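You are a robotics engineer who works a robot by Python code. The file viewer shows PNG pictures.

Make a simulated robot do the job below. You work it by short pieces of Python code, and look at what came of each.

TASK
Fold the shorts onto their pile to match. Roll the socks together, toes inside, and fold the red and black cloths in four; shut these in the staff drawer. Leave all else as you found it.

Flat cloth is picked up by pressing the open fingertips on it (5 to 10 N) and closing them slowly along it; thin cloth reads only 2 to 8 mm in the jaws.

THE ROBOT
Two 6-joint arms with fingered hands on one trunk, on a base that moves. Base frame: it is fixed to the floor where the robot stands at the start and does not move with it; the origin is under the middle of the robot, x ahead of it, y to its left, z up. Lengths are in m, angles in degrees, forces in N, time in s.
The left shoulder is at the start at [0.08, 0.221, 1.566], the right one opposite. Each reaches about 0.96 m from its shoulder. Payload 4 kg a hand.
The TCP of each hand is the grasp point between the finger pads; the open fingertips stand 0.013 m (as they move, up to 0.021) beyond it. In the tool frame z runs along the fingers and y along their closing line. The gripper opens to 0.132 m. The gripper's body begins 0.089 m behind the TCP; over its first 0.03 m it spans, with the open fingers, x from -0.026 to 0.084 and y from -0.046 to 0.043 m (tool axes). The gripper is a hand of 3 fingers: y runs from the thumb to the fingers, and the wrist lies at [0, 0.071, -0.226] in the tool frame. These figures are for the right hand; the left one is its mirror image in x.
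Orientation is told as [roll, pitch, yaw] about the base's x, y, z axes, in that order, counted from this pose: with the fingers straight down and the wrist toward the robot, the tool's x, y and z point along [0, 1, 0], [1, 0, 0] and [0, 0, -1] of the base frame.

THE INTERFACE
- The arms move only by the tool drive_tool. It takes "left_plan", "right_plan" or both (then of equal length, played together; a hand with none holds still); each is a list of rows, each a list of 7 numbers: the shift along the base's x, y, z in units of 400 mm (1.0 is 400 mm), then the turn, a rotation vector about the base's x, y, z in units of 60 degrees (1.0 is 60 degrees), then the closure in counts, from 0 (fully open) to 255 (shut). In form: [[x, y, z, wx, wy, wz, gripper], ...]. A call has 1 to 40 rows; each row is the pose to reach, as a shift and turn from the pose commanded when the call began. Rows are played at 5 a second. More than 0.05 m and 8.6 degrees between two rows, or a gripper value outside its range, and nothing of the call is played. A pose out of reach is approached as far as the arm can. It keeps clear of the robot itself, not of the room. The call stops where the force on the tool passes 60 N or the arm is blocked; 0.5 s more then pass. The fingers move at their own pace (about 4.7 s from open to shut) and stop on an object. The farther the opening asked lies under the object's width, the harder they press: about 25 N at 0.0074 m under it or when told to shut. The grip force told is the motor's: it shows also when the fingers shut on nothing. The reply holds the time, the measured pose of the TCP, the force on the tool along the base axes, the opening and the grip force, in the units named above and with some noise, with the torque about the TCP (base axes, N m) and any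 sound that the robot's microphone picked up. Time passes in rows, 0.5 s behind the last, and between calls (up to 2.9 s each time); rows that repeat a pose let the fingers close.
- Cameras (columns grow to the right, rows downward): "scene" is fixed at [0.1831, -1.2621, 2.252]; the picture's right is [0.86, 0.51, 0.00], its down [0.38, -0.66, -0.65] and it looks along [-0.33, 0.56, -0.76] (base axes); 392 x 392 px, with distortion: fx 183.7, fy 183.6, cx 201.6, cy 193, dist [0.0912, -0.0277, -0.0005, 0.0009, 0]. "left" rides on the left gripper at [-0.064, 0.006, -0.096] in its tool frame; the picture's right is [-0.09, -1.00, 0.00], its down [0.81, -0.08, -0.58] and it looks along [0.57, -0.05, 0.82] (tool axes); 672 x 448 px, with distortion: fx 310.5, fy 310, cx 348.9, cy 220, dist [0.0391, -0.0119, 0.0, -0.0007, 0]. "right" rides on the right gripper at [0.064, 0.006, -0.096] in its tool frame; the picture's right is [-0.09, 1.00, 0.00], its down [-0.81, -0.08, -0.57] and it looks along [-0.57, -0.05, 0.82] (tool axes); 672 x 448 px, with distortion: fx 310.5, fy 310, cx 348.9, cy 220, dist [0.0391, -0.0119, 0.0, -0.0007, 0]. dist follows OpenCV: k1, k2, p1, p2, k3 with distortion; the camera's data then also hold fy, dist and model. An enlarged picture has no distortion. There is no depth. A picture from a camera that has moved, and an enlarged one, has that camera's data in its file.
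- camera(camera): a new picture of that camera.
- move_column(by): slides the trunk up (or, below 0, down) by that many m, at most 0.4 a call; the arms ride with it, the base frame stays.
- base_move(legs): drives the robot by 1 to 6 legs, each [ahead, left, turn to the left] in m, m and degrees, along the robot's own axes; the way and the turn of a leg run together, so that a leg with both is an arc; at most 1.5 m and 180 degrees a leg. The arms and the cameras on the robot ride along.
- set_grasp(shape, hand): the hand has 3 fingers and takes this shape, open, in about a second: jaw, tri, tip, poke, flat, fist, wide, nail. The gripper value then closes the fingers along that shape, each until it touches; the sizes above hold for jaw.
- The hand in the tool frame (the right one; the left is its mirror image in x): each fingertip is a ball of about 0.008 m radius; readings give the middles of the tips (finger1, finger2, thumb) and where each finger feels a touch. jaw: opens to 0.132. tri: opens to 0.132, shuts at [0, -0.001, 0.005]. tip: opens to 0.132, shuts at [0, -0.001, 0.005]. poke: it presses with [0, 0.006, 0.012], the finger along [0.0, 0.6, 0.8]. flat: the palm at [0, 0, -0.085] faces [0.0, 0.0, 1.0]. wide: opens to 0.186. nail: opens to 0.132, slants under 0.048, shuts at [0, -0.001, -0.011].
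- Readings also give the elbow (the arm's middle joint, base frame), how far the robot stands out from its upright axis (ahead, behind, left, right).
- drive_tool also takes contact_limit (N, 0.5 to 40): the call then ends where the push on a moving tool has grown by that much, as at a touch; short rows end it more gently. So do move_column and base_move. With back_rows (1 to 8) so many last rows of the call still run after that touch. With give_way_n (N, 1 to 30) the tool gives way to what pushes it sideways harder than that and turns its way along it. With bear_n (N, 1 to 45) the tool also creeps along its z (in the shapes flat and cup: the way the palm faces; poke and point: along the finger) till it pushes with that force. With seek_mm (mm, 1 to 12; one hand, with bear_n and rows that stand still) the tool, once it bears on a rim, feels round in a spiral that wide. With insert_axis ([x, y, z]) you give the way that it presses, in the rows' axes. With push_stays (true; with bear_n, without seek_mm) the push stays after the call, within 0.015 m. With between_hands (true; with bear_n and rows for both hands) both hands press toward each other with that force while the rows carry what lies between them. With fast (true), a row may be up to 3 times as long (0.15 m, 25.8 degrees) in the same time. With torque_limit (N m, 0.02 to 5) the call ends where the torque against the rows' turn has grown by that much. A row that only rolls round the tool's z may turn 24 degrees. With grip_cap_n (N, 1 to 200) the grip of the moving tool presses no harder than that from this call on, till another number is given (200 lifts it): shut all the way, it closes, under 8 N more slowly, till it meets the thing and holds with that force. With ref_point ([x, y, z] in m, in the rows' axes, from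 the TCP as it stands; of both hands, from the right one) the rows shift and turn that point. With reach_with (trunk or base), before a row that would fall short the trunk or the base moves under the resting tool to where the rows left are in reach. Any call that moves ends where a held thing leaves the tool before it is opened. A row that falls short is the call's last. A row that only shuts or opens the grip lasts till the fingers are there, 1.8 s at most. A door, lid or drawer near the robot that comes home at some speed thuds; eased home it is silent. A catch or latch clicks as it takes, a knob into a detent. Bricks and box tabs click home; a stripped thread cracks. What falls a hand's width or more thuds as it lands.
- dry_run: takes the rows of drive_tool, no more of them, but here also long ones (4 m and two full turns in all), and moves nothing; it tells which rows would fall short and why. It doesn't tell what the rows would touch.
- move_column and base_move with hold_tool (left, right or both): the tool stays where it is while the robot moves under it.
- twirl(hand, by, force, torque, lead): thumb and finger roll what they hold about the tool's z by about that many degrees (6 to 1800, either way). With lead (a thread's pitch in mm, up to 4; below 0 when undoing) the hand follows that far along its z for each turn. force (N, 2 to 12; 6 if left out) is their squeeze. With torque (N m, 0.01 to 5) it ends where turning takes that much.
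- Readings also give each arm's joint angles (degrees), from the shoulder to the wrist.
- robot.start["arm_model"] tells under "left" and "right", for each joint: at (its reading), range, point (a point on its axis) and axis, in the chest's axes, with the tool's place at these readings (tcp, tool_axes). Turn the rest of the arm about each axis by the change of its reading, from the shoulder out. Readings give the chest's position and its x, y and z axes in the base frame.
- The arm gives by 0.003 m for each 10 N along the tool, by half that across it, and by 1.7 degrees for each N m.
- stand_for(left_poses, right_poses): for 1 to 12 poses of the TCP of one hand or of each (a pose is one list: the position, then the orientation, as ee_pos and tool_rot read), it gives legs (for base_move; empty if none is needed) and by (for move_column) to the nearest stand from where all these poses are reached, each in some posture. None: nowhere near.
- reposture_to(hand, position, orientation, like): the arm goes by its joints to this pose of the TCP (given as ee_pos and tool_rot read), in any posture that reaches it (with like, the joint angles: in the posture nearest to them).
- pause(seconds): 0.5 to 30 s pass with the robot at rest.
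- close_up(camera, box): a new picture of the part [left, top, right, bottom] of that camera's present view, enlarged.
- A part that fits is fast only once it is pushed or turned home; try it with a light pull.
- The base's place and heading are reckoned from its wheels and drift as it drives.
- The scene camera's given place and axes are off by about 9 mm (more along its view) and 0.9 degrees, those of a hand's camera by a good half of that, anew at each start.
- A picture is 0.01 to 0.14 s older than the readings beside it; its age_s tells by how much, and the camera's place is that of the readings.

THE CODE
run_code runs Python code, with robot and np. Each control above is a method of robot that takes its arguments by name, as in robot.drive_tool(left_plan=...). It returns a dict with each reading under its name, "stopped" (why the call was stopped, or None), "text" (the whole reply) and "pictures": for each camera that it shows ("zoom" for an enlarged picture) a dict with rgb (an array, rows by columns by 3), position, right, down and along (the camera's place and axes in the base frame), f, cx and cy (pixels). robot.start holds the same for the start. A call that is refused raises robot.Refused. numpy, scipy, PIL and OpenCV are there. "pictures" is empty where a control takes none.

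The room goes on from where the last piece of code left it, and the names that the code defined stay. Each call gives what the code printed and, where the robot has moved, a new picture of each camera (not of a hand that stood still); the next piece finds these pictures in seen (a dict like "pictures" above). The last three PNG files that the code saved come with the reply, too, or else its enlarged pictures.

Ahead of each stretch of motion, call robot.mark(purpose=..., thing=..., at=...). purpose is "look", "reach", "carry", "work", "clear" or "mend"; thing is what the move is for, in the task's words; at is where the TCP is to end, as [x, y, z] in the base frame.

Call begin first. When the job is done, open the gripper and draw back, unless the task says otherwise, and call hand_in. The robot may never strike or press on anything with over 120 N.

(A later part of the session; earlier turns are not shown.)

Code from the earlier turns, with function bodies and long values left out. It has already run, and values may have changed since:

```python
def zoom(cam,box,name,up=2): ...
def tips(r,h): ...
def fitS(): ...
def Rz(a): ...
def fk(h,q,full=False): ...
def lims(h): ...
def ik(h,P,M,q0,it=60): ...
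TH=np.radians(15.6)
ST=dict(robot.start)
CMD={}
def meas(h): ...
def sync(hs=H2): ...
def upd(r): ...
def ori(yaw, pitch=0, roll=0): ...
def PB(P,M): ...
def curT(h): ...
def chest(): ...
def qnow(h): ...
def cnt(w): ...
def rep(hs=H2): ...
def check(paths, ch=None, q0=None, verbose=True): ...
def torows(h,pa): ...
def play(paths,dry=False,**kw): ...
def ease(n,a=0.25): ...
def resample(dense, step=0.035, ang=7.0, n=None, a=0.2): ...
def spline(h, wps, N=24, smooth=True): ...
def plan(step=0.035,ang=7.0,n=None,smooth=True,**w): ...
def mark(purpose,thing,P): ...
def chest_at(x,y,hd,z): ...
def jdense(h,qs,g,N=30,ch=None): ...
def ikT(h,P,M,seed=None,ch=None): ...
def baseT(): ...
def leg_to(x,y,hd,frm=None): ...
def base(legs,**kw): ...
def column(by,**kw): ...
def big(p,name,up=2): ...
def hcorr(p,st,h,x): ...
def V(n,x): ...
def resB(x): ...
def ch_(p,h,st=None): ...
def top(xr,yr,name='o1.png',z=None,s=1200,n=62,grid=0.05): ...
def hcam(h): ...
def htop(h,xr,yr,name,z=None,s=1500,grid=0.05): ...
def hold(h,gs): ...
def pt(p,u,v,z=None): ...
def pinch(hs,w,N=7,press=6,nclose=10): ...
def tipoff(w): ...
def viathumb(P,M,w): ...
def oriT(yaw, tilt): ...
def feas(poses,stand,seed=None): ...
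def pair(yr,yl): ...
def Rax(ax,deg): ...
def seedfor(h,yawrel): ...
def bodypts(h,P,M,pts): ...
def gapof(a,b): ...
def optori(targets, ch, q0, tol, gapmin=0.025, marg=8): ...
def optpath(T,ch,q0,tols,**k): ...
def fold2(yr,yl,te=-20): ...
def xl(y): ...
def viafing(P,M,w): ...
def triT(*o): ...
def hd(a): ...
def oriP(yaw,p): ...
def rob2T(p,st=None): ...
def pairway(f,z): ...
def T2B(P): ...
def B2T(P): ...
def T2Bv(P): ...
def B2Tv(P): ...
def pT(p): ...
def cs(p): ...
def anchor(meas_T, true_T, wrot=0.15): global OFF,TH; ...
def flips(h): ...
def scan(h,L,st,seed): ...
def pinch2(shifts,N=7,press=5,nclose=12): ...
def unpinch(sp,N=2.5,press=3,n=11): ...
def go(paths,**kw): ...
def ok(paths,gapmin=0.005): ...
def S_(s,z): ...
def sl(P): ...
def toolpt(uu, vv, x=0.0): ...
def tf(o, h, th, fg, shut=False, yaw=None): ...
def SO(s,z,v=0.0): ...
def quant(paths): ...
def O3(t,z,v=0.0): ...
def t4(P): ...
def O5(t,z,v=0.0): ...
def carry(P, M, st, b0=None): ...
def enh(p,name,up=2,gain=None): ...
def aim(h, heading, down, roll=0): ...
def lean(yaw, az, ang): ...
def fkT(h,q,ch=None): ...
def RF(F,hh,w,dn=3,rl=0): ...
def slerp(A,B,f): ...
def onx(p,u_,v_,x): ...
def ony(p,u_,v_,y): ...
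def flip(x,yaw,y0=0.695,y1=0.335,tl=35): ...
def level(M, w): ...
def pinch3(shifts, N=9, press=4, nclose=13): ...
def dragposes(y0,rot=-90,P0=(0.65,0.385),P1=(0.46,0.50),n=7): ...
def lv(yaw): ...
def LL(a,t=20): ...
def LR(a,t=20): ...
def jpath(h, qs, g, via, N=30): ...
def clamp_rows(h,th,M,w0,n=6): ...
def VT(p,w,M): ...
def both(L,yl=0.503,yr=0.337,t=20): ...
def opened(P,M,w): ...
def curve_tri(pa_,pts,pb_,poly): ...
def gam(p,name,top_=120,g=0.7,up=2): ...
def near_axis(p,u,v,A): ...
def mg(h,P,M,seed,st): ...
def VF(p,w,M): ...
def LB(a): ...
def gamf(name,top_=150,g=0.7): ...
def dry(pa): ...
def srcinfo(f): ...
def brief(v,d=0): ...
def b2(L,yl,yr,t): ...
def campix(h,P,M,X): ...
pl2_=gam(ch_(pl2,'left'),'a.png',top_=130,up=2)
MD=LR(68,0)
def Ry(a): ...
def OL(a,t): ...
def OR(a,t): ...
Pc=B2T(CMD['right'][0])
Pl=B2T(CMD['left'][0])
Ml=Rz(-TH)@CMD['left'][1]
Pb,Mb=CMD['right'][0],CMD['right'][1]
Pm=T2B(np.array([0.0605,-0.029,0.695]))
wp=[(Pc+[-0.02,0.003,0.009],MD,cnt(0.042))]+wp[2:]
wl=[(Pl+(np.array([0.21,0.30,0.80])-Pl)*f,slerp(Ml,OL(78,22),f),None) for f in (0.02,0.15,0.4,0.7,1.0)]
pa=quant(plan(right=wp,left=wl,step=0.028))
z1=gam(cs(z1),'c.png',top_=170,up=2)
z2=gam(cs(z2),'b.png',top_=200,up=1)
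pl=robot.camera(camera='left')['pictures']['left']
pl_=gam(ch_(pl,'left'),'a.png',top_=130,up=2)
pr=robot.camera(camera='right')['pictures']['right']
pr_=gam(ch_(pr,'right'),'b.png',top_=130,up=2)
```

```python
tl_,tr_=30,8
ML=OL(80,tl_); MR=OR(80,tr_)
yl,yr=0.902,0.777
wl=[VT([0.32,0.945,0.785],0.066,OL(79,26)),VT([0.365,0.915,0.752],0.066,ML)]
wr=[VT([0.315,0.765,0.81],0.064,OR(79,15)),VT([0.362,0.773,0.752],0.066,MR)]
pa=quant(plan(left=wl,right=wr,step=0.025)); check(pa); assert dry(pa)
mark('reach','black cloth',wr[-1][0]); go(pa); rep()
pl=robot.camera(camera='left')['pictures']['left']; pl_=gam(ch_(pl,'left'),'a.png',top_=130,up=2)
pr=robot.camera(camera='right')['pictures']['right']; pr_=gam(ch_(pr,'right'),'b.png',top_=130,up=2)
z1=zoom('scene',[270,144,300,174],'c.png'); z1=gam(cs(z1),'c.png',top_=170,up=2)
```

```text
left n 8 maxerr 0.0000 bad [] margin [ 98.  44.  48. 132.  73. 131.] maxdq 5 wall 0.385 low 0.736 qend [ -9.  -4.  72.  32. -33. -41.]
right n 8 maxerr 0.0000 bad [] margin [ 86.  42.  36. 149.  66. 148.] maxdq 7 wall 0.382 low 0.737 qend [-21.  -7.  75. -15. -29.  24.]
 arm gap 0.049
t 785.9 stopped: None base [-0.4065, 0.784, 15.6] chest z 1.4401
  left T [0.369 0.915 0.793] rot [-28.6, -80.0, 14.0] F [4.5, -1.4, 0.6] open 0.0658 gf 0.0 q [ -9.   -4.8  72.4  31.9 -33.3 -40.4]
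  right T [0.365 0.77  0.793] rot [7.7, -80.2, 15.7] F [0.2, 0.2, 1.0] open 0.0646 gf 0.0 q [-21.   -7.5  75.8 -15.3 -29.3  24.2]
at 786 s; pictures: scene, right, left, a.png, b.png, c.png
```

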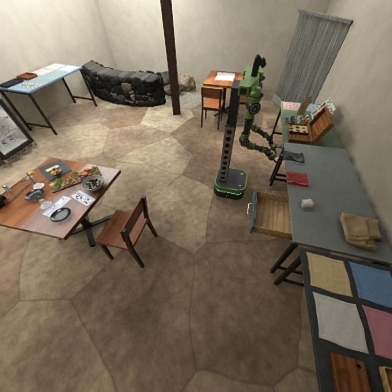

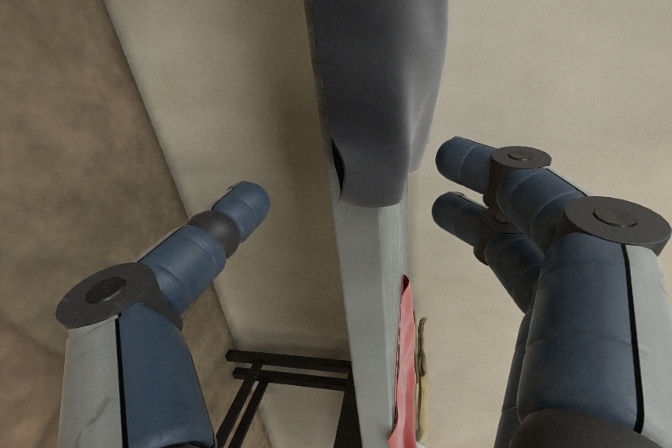

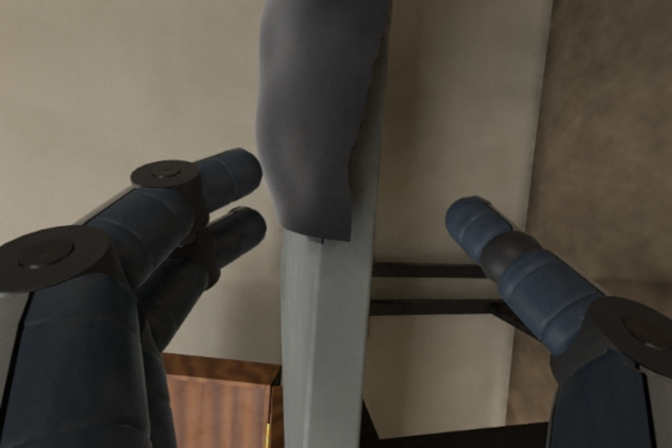

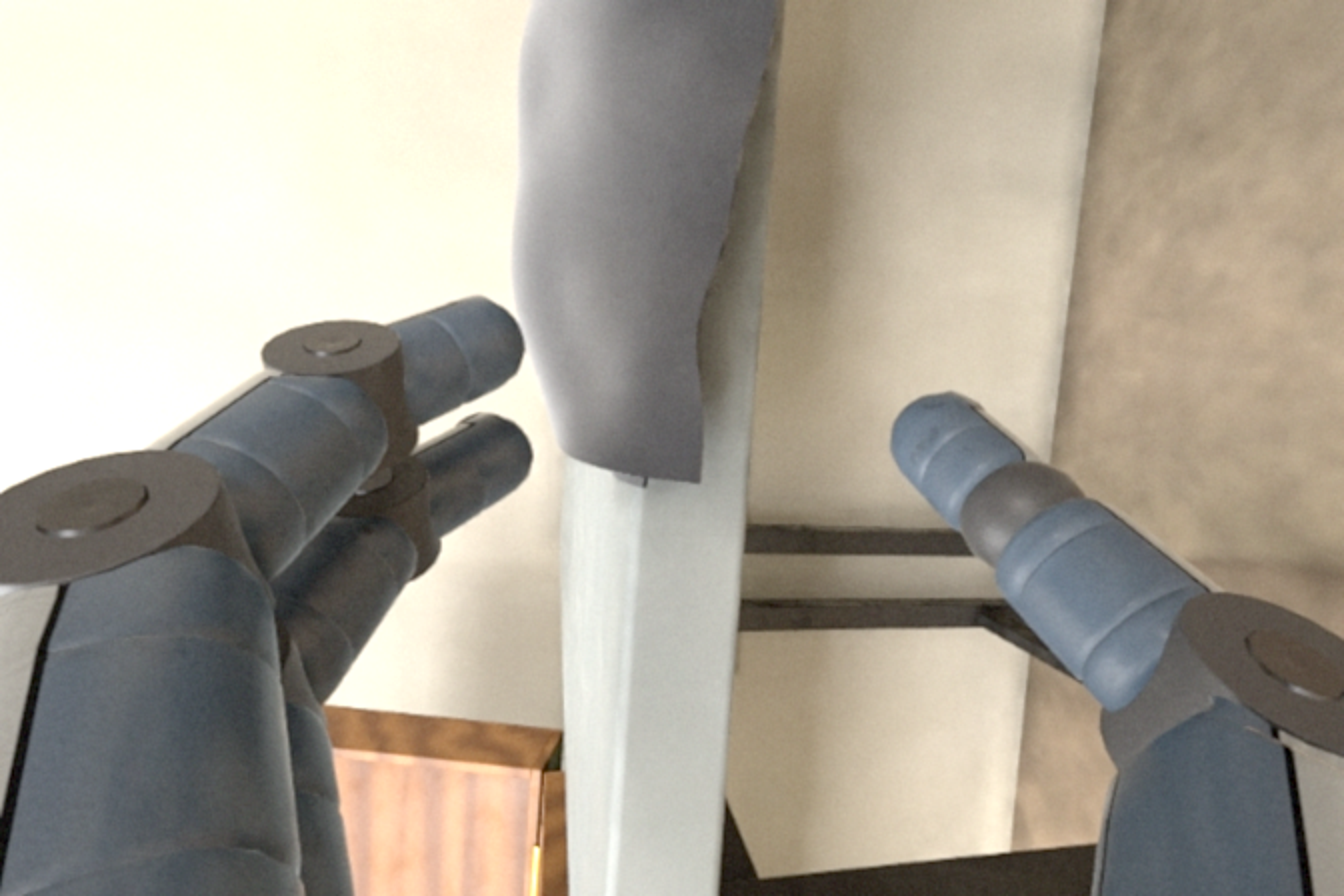

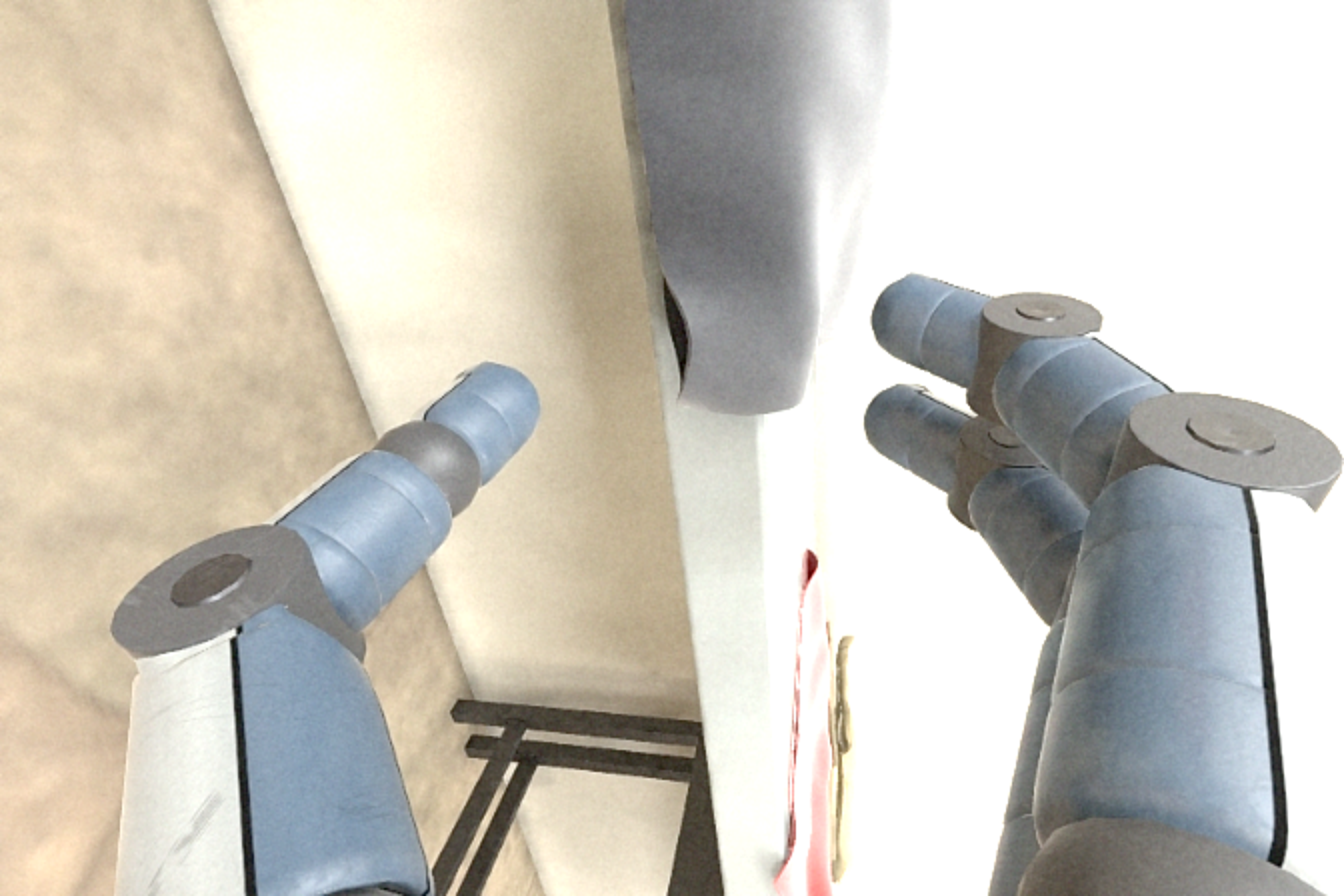

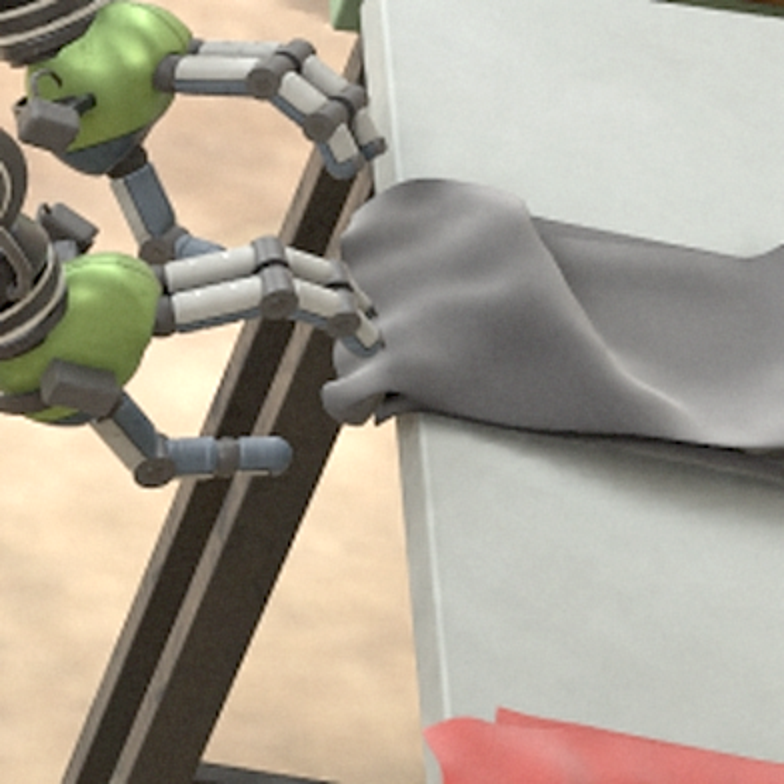

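```python
T3=[B2T(t) for t in tips(ST,'right')]; print(T3)
print('scene thumb',pt(z1,272,457,T3[2][2]), 'finger',pt(z1,366,340,T3[1][2]))
for p_,nm,pts_ in ((pl_,'L',[(632,600),(740,600)]),(pr_,'R',[(763,500),(678,500)])):
    for x in (0.405,0.412,0.419):
        a,b=[onx(p_,u,v,x) for u,v in pts_]; print(nm,x,a,b,round(a[2]-b[2],4))
print('earlier', [ (onx(pl2_,622,650,x)[2],onx(pl2_,730,650,x)[2]) for x in (0.412,)])
print('L1c',onx(pl_,645,485,0.397),'L4c',onx(pl_,700,482,0.39),'R top fold',onx(pr_,682,400,0.378))
```

```text
[array([0.375, 0.783, 0.832]), array([0.379, 0.759, 0.832]), array([0.362, 0.77 , 0.752])]
scene thumb [0.364 0.775 0.752] finger [0.382 0.766 0.832]
L 0.405 [0.405 0.959 0.8  ] [0.405 0.959 0.774] 0.0267
L 0.412 [0.412 0.961 0.799] [0.412 0.962 0.771] 0.028
L 0.419 [0.419 0.964 0.798] [0.419 0.964 0.769] 0.0293
R 0.405 [0.405 0.719 0.798] [0.405 0.718 0.773] 0.0251
R 0.412 [0.412 0.714 0.797] [0.412 0.714 0.771] 0.0264
R 0.419 [0.419 0.71  0.796] [0.419 0.709 0.769] 0.0275
earlier [(np.float64(0.8003), np.float64(0.7704))]
L1c [0.397 0.93  0.8  ] L4c [0.39  0.927 0.79 ] R top fold [0.378 0.762 0.785]
at 786 s; pictures: none, as the robot has not moved
```

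```python
wl=[VT([0.392,0.905,0.754],0.066,ML),VT([0.402,yl,0.762],0.064,ML),VT([0.402,yl,0.78],0.05,ML),VT([0.402,yl,0.7945],0.036,ML)]
wr=[VT([0.390,0.776,0.754],0.066,MR),VT([0.401,yr,0.761],0.064,MR),VT([0.401,yr,0.78],0.05,MR),VT([0.401,yr,0.7945],0.036,MR)]
pa=quant(plan(left=wl,right=wr,step=0.012)); check(pa); assert dry(pa)
mark('reach','black cloth',wr[-1][0]); go(pa,contact_limit=7); rep()
zl=zoom('left',[240,90,480,330],'a.png'); zl=gam(ch_(zl,'left'),'a.png',top_=110,up=1)
zr=zoom('right',[210,90,450,330],'b.png'); zr=gam(ch_(zr,'right'),'b.png',top_=130,up=1)
```

```text
left n 7 maxerr 0.0001 bad [] margin [ 97.  63.  65. 131.  78. 131.] maxdq 3 wall 0.422 low 0.736 qend [-10.  -1.  73.  28. -37. -35.]
right n 7 maxerr 0.0001 bad [] margin [ 86.  60.  69. 149.  81. 148.] maxdq 3 wall 0.421 low 0.737 qend [-20.  -4.  77. -12. -34.  20.]
 arm gap 0.032
t 789.9 stopped: None base [-0.4065, 0.784, 15.6] chest z 1.44
  left T [0.403 0.902 0.821] rot [-28.6, -79.9, 14.0] F [4.0, -0.9, -0.9] open 0.0379 gf 0.0 q [-10.2  -1.3  73.9  27.4 -37.2 -34.5]
  right T [0.402 0.774 0.821] rot [7.7, -80.2, 15.8] F [0.5, 0.5, -0.2] open 0.0365 gf 0.1 q [-19.4  -4.1  77.6 -11.5 -34.   19.2]
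at 790 s; pictures: scene, right, left, a.png, b.png
```

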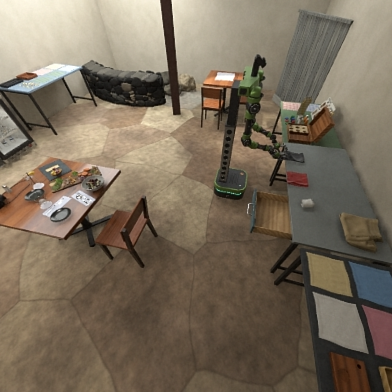

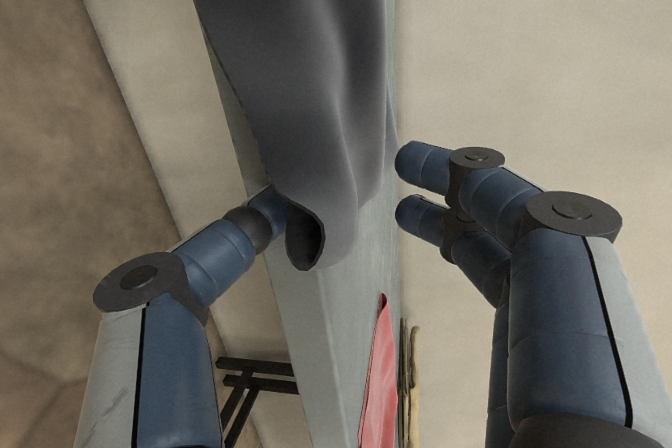

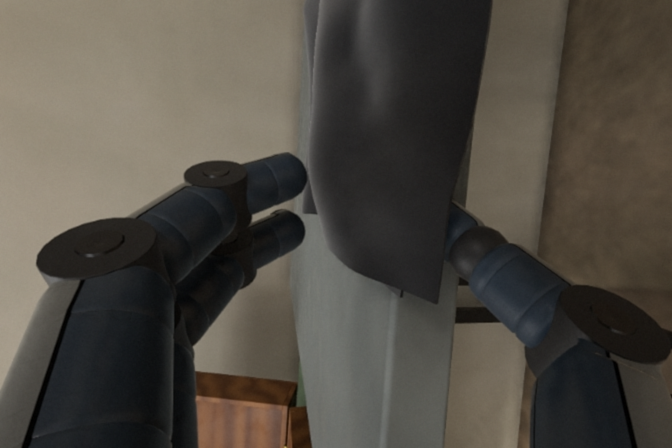

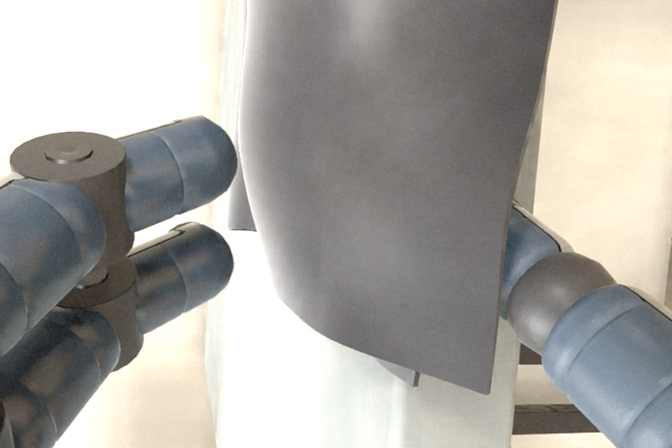

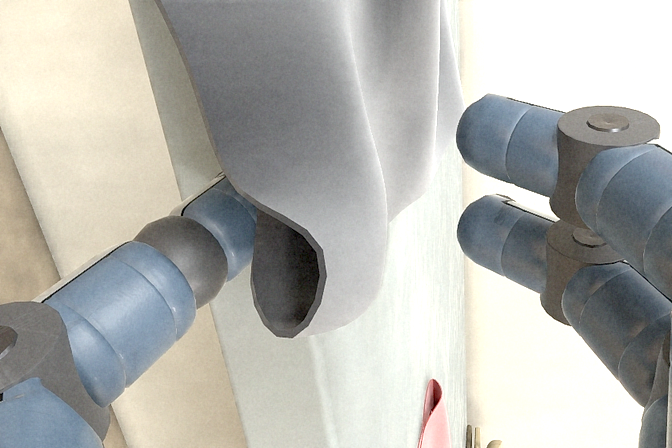

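```python
thl=np.array([0.402,yl,0.7965]); thr=np.array([0.401,0.780,0.7965])
mark('reach','black cloth',viathumb(thr,MR,0))
play({'left':clamp_rows('left',thl,ML,0.036),'right':clamp_rows('right',thr,MR,0.036)}); rep()
Pl=viathumb(thl,ML,0); Pr=viathumb(thr,MR,0)
wl=[(Pl+[0.0,0,0.02],OL(79,tl_),None),(Pl+[0.012,0,0.06],OL(76,tl_),None)]
wr=[(Pr+[0.0,0,0.02],OR(79,tr_),None),(Pr+[0.012,0,0.06],OR(76,tr_),None)]
pa=plan(left=wl,right=wr,step=0.015); check(pa)
mark('carry','black cloth',[0.19,-0.2,0.685]); go(pa); rep()
pl=robot.camera(camera='left')['pictures']['left']; pl_=gam(ch_(pl,'left'),'a.png',top_=110,up=2)
pr=robot.camera(camera='right')['pictures']['right']; pr_=gam(ch_(pr,'right'),'b.png',top_=130,up=2)
z1=zoom('scene',[274,140,308,174],'c.png'); z1=gam(cs(z1),'c.png',top_=170,up=2)
```

```text
t 792.4 stopped: None base [-0.4065, 0.784, 15.6] chest z 1.4401
  left T [0.401 0.903 0.807] rot [-28.2, -80.3, 13.7] F [3.9, -1.4, 5.5] open 0.0112 gf 25.2 q [-10.3  -0.6  70.4  29.3 -34.4 -36.8]
  right T [0.399 0.778 0.807] rot [7.8, -80.4, 15.6] F [0.5, 0.5, 3.4] open 0.0 gf 25.0 q [-20.1  -3.3  73.9 -13.3 -31.3  21.6]
left n 5 maxerr 0.0000 bad [] margin [ 97.  64.  63. 135.  65. 137.] maxdq 4 wall 0.428 low 0.758 qend [ -9.  -1.  84.  23. -50. -27.]
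right n 5 maxerr 0.0000 bad [] margin [ 87.  62.  60. 152.  67. 152.] maxdq 4 wall 0.427 low 0.759 qend [-19.  -4.  87.  -7. -48.  15.]
 arm gap 0.029
t 793.9 stopped: None base [-0.4065, 0.784, 15.6] chest z 1.44
  left T [0.412 0.902 0.866] rot [-30.0, -76.1, 15.3] F [4.0, -1.0, -0.7] open 0.0101 gf 24.5 q [ -9.6  -1.8  84.3  22.9 -49.9 -27.2]
  right T [0.41  0.778 0.865] rot [7.9, -76.0, 15.5] F [1.0, 0.1, 0.0] open 0.0 gf 24.6 q [-19.   -4.4  88.2  -6.9 -48.   14.9]
at 795 s; pictures: scene, right, left, a.png, b.png, c.png
```

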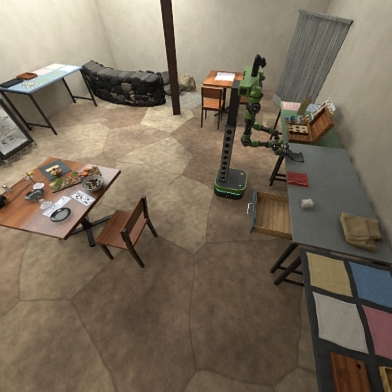

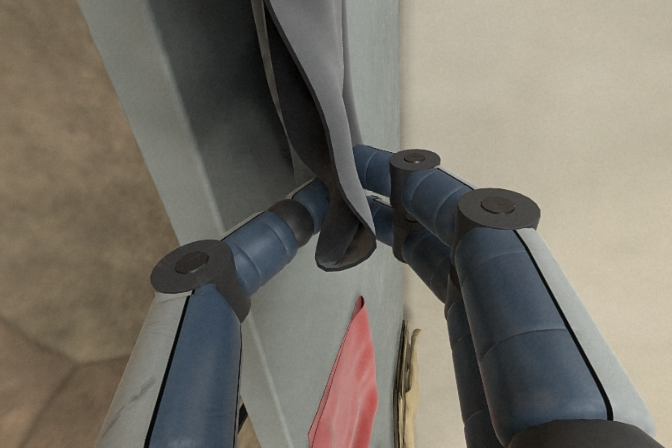

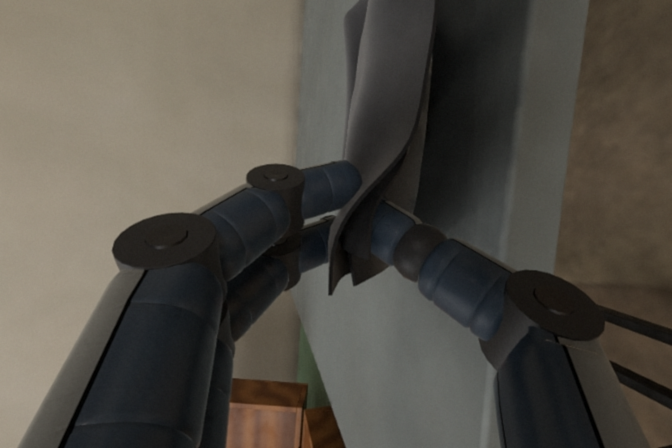

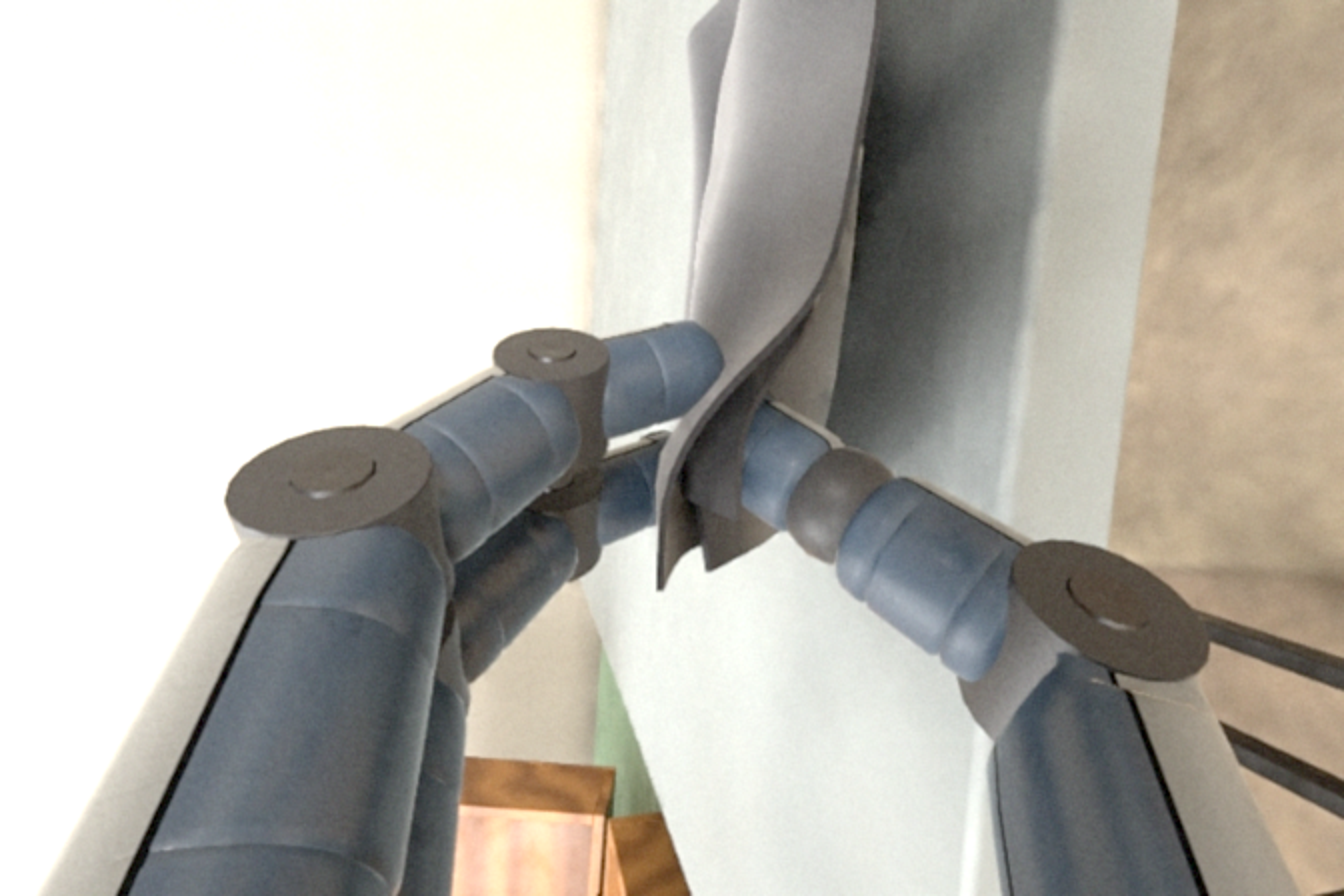

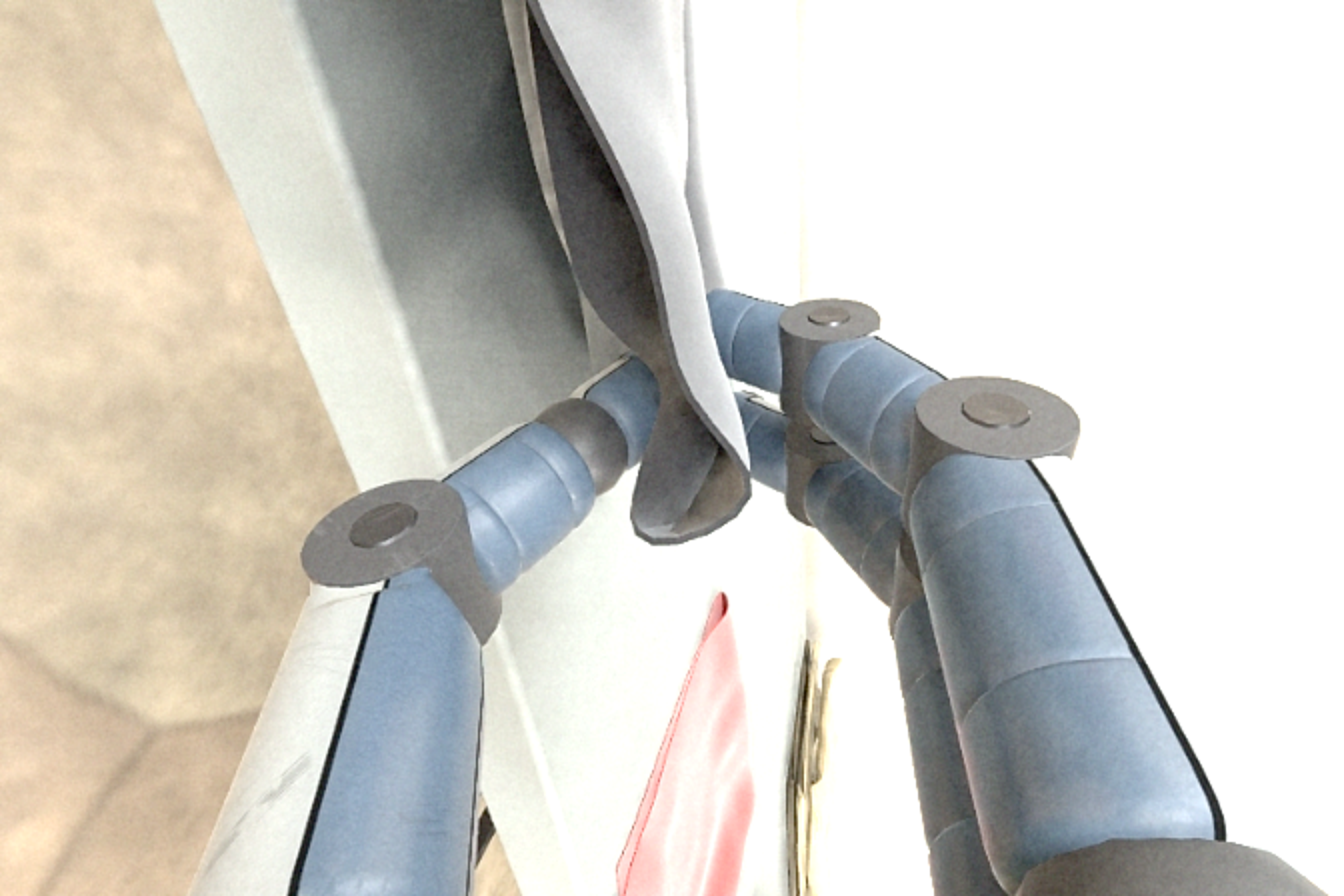

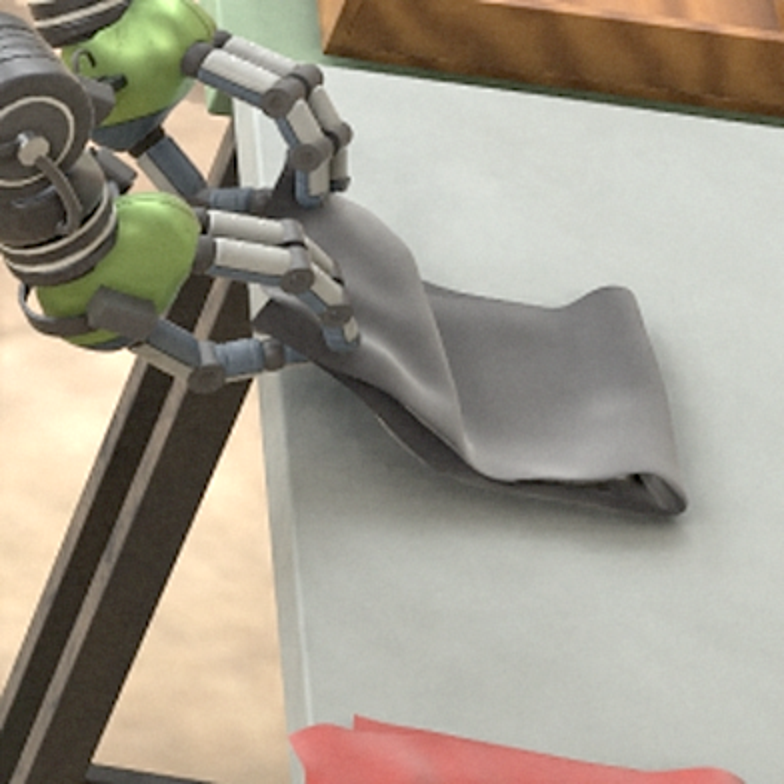

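```python
wl=[([0.42,0.902,0.95],OL(70,tl_),None),([0.405,0.902,1.03],OL(62,tl_),None),([0.365,0.902,1.06],OL(60,tl_),None)]
wr=[([0.42,0.778,0.95],OR(70,tr_),None),([0.405,0.778,1.03],OR(62,tr_),None),([0.365,0.778,1.06],OR(60,tr_),None)]
pa=plan(left=wl,right=wr,step=0.022); check(pa); assert dry(pa)
go(pa); rep()
z1=zoom('scene',[268,132,308,172],'c.png'); z1=gam(cs(z1),'c.png',top_=170,up=2)
```

```text
left n 12 maxerr 0.0001 bad [] margin [ 97.  65.  26. 142.  13. 146.] maxdq 6 wall 0.436 low 0.821 qend [ -10.    1.  121.   20. -102.   -6.]
right n 12 maxerr 0.0001 bad [] margin [ 88.  62.  22. 158.  10. 158.] maxdq 6 wall 0.437 low 0.822 qend [ -19.    1.  125.   -1. -105.   13.]
 arm gap 0.029
t 801.1 stopped: None base [-0.4065, 0.784, 15.6] chest z 1.4401
  left T [0.366 0.901 1.06 ] rot [-30.1, -60.3, 15.7] F [3.7, -1.1, -1.4] open 0.0097 gf 25.2 q [ -10.3    0.9  121.9   19.7 -102.    -5.4]
  right T [0.366 0.777 1.06 ] rot [8.2, -60.1, 15.3] F [1.4, 0.2, 0.3] open 0.0 gf 25.0 q [ -18.9    0.4  125.2   -0.4 -104.8   12.5]
at 801 s; pictures: scene, right, left, c.png
```

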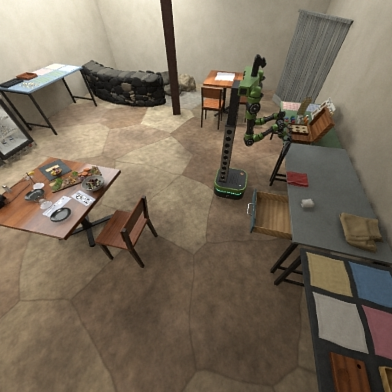

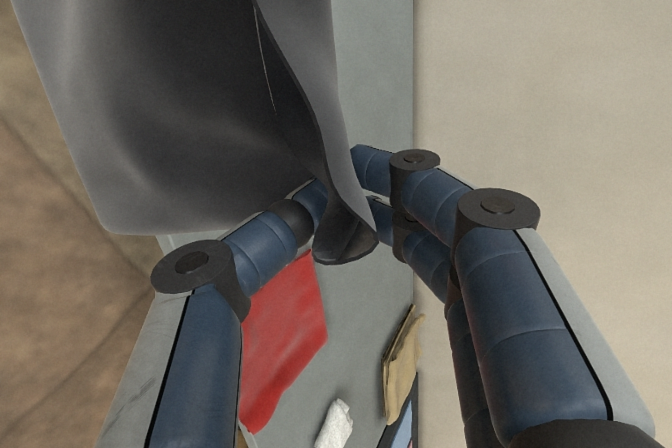

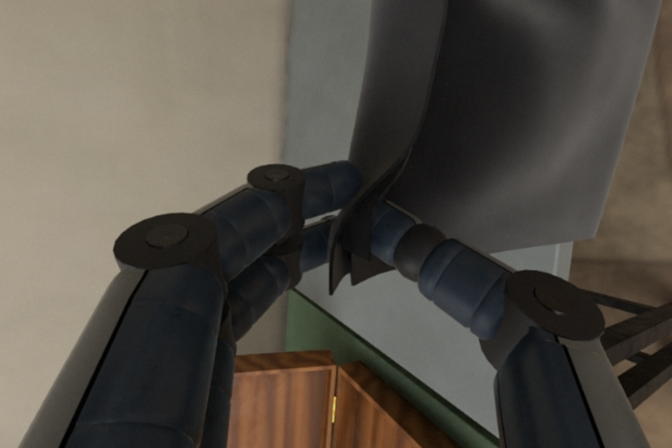

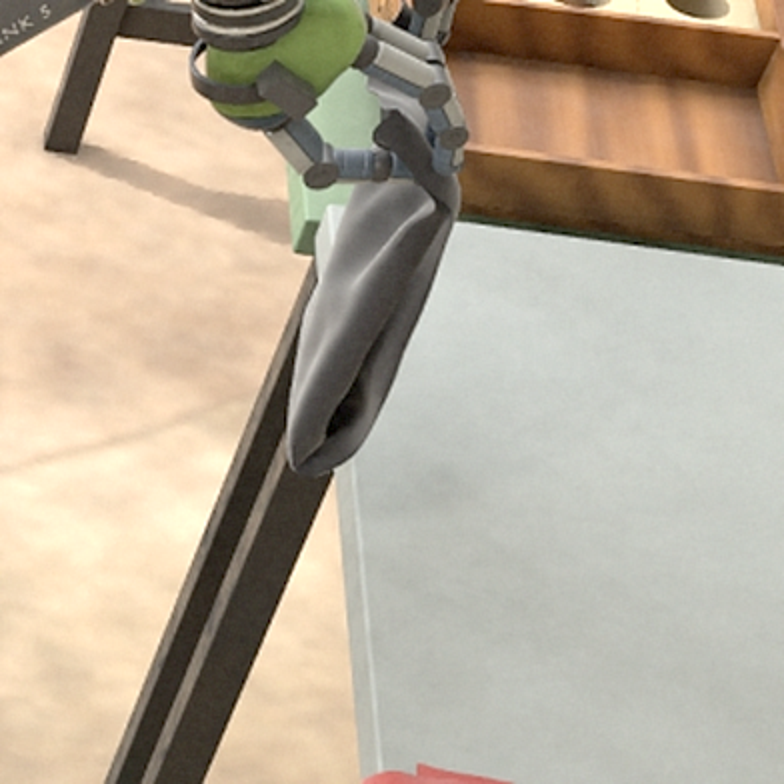

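```python
print(ony(z1,310,475,0.755),ony(z1,287,440,0.76),ony(z1,365,440,0.76),ony(z1,455,200,0.76))
mark('carry','black cloth',[0.365,-0.195,1.06])
base([leg_to(-0.20,-0.112,0)]); rep()
pl=robot.camera(camera='left')['pictures']['left']; pl_=gam(ch_(pl,'left'),'a.png',top_=150,up=2)
pr=robot.camera(camera='right')['pictures']['right']; pr_=gam(ch_(pr,'right'),'b.png',top_=170,up=2)
z1=zoom('scene',[244,175,324,255],'c.png'); z1=gam(cs(z1),'c.png',top_=200,up=2)
```

```text
[0.371 0.755 0.847] [0.352 0.76  0.867] [0.395 0.76  0.875] [0.389 0.76  1.044]
base T [-0.214 -0.093 -1.838] None
t 806.4 stopped: None base [-0.1722, -0.136, 13.6] chest z 1.4401
  left T [ 0.348 -0.069  1.06 ] rot [-30.3, -60.2, 13.9] F [3.6, -2.2, -0.6] open 0.0097 gf 25.3 q [ -10.3    0.8  122.    19.8 -102.    -5.4]
  right T [ 0.344 -0.193  1.06 ] rot [8.0, -60.1, 13.5] F [0.7, 0.4, 0.2] open 0.0 gf 25.6 q [ -19.     0.3  125.2   -0.5 -104.7   12.5]
at 807 s; pictures: scene, right, left, a.png, b.png, c.png
```

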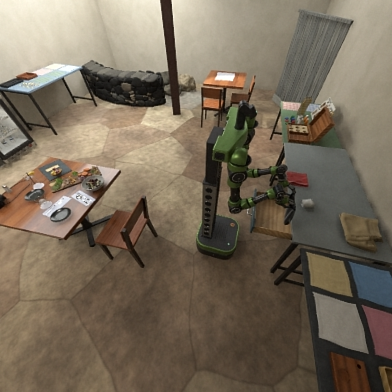

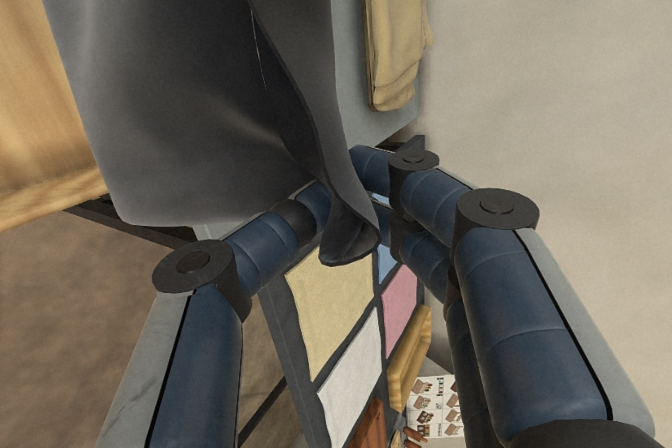

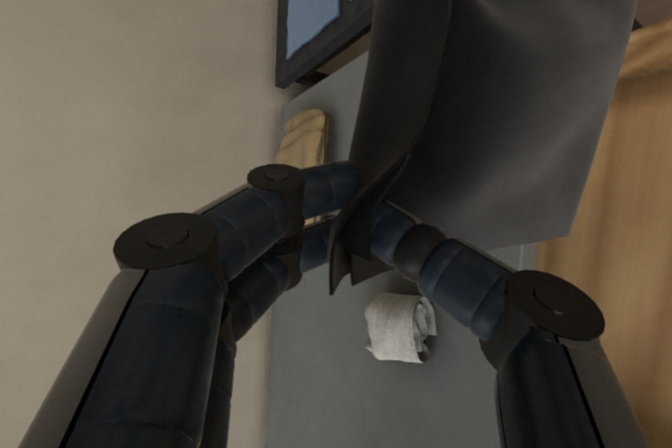

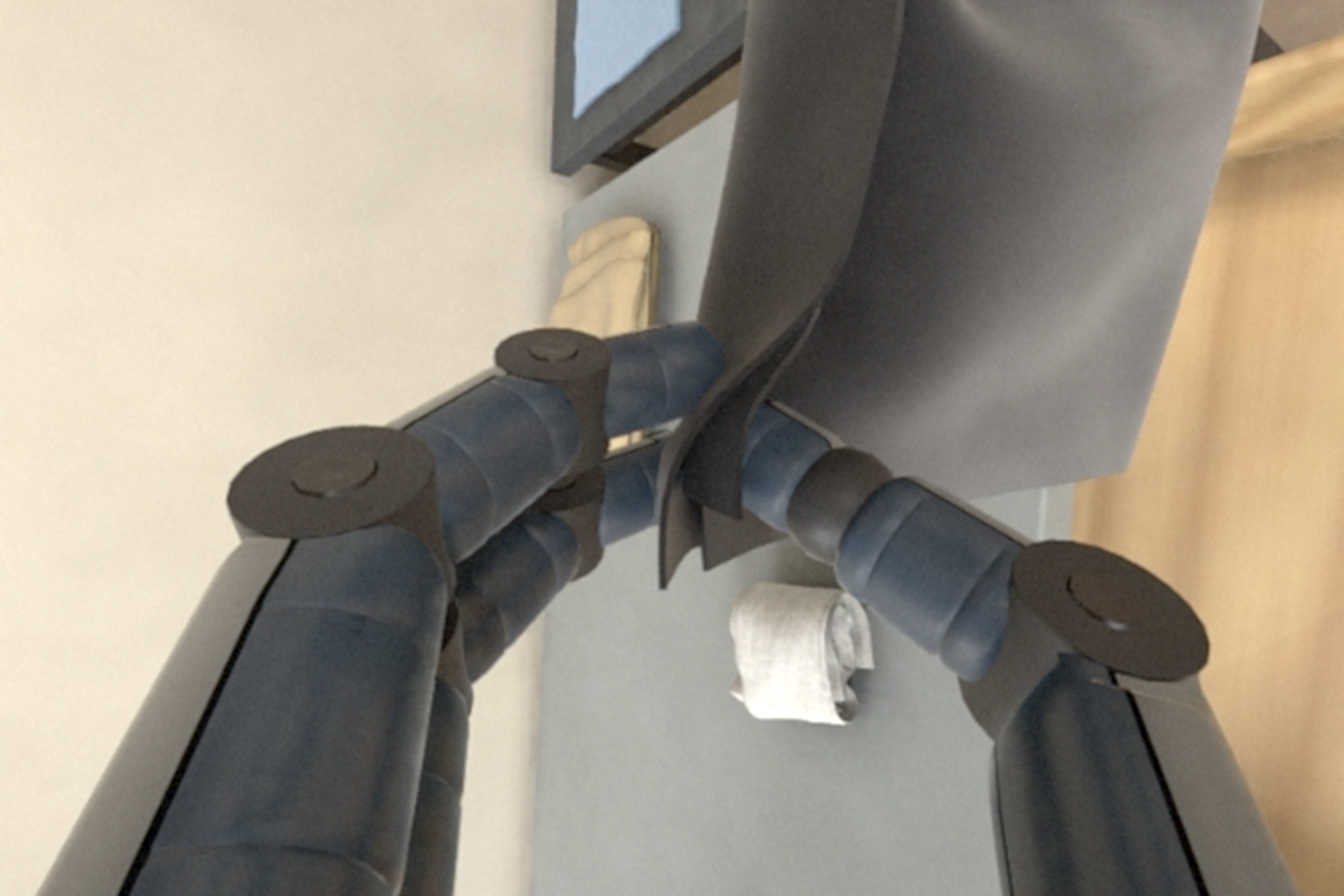

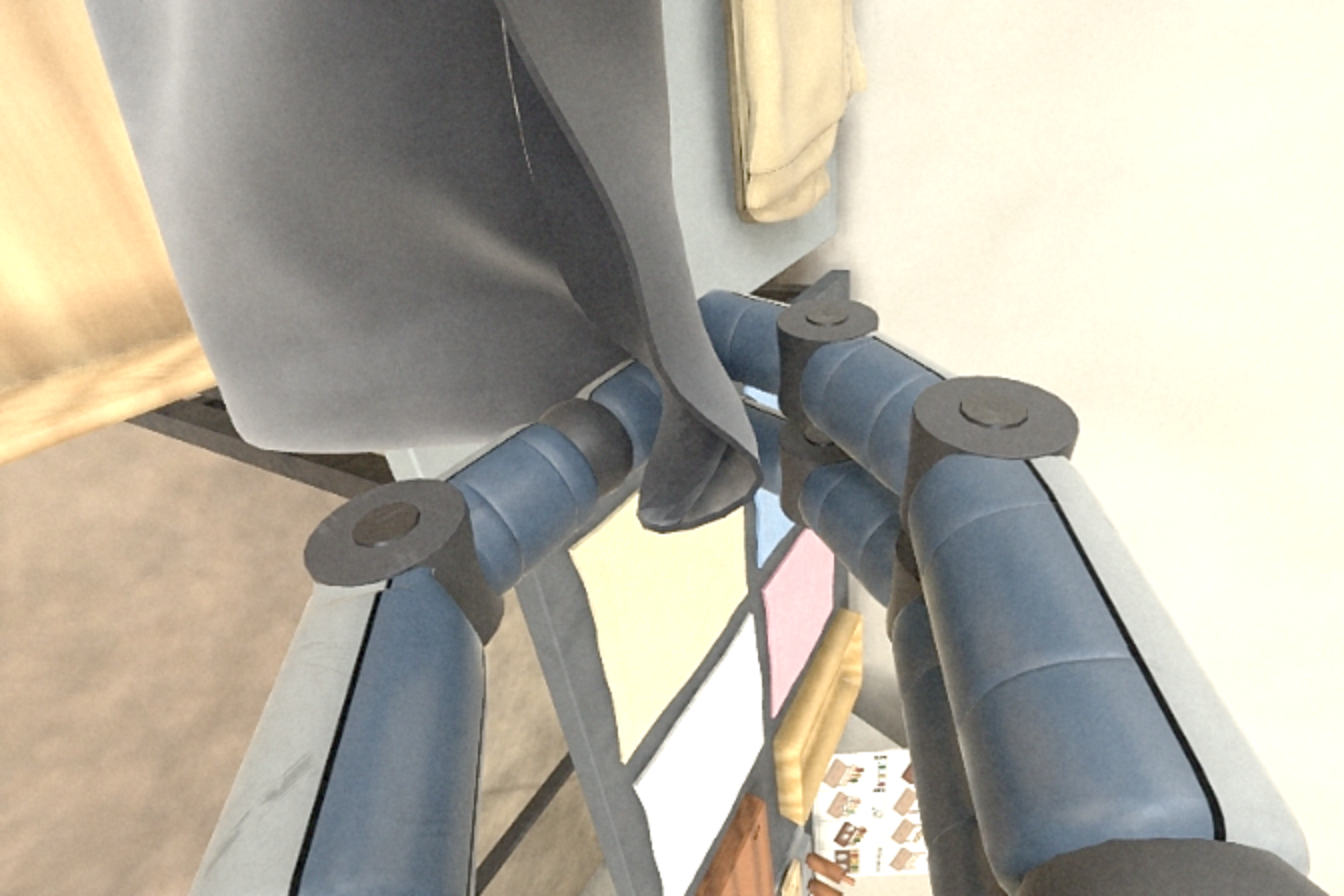

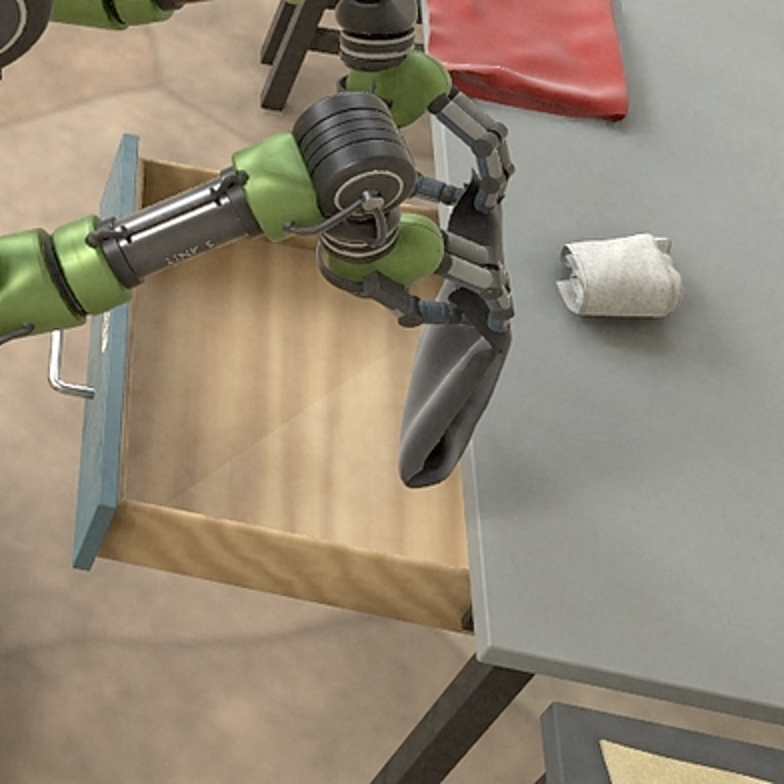

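```python
print('L edge top',pt(pl_,1042,500,0.801),'bot',pt(pl_,1073,500,0.773))
print('L wall top',[pt(pl_,u,v,0.755) for u,v in [(1344,40),(1255,62)]],'floor',[pt(pl_,u,v,0.661) for u,v in [(1344,137),(1228,160)]])
print('R wall top',[pt(pr_,u,v,0.755) for u,v in [(0,463),(212,388)]],'floor',[pt(pr_,u,v,0.661) for u,v in [(0,387),(190,333)]])
print('R table corner',pt(pr_,835,238,0.801),'L',pt(pl_,563,213,0.801), triT((pr_,835,238),(pl_,563,213)))
print('sock',pt(pl_,872,668,0.803),pt(z1,556,282,0.806))
z2=zoom('scene',[280,190,306,216],'c.png'); z2=gam(cs(z2),'c.png',top_=170,up=2)
print([B2T(t) for t in tips(ST,'right')],[B2T(t) for t in tips(ST,'left')])
zr=zoom('right',[0,140,130,250],'b.png'); zr=gam(ch_(zr,'right'),'b.png',top_=230,up=1)
print('lower end',ony(z1,418,487,-0.215),ony(z1,400,460,-0.21),ony(z1,455,465,-0.21))
```

```text
L edge top [ 0.428 -0.036  0.801] bot [ 0.427 -0.035  0.773]
L wall top [array([ 0.349, -0.242,  0.755]), array([ 0.378, -0.245,  0.755])] floor [array([ 0.368, -0.234,  0.661]), array([ 0.416, -0.236,  0.661])]
R wall top [array([ 0.291, -0.243,  0.755]), array([ 0.368, -0.244,  0.755])] floor [array([ 0.318, -0.234,  0.661]), array([ 0.402, -0.235,  0.661])]
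R table corner [ 1.126 -0.338  0.801] L [ 1.157 -0.338  0.801] (array([ 1.218, -0.357,  0.773]), [0.0054, 0.0054])
sock [0.525 0.091 0.803] [0.515 0.076 0.806]
[array([ 0.35 , -0.18 ,  1.062]), array([ 0.353, -0.204,  1.061]), array([ 0.343, -0.192,  1.05 ])] [array([ 0.348, -0.082,  1.069]), array([ 0.358, -0.06 ,  1.063]), array([ 0.345, -0.069,  1.055])]
lower end [ 0.363 -0.215  0.817] [ 0.338 -0.21   0.845] [ 0.383 -0.21   0.854]
at 807 s; pictures: c.png, b.png
```

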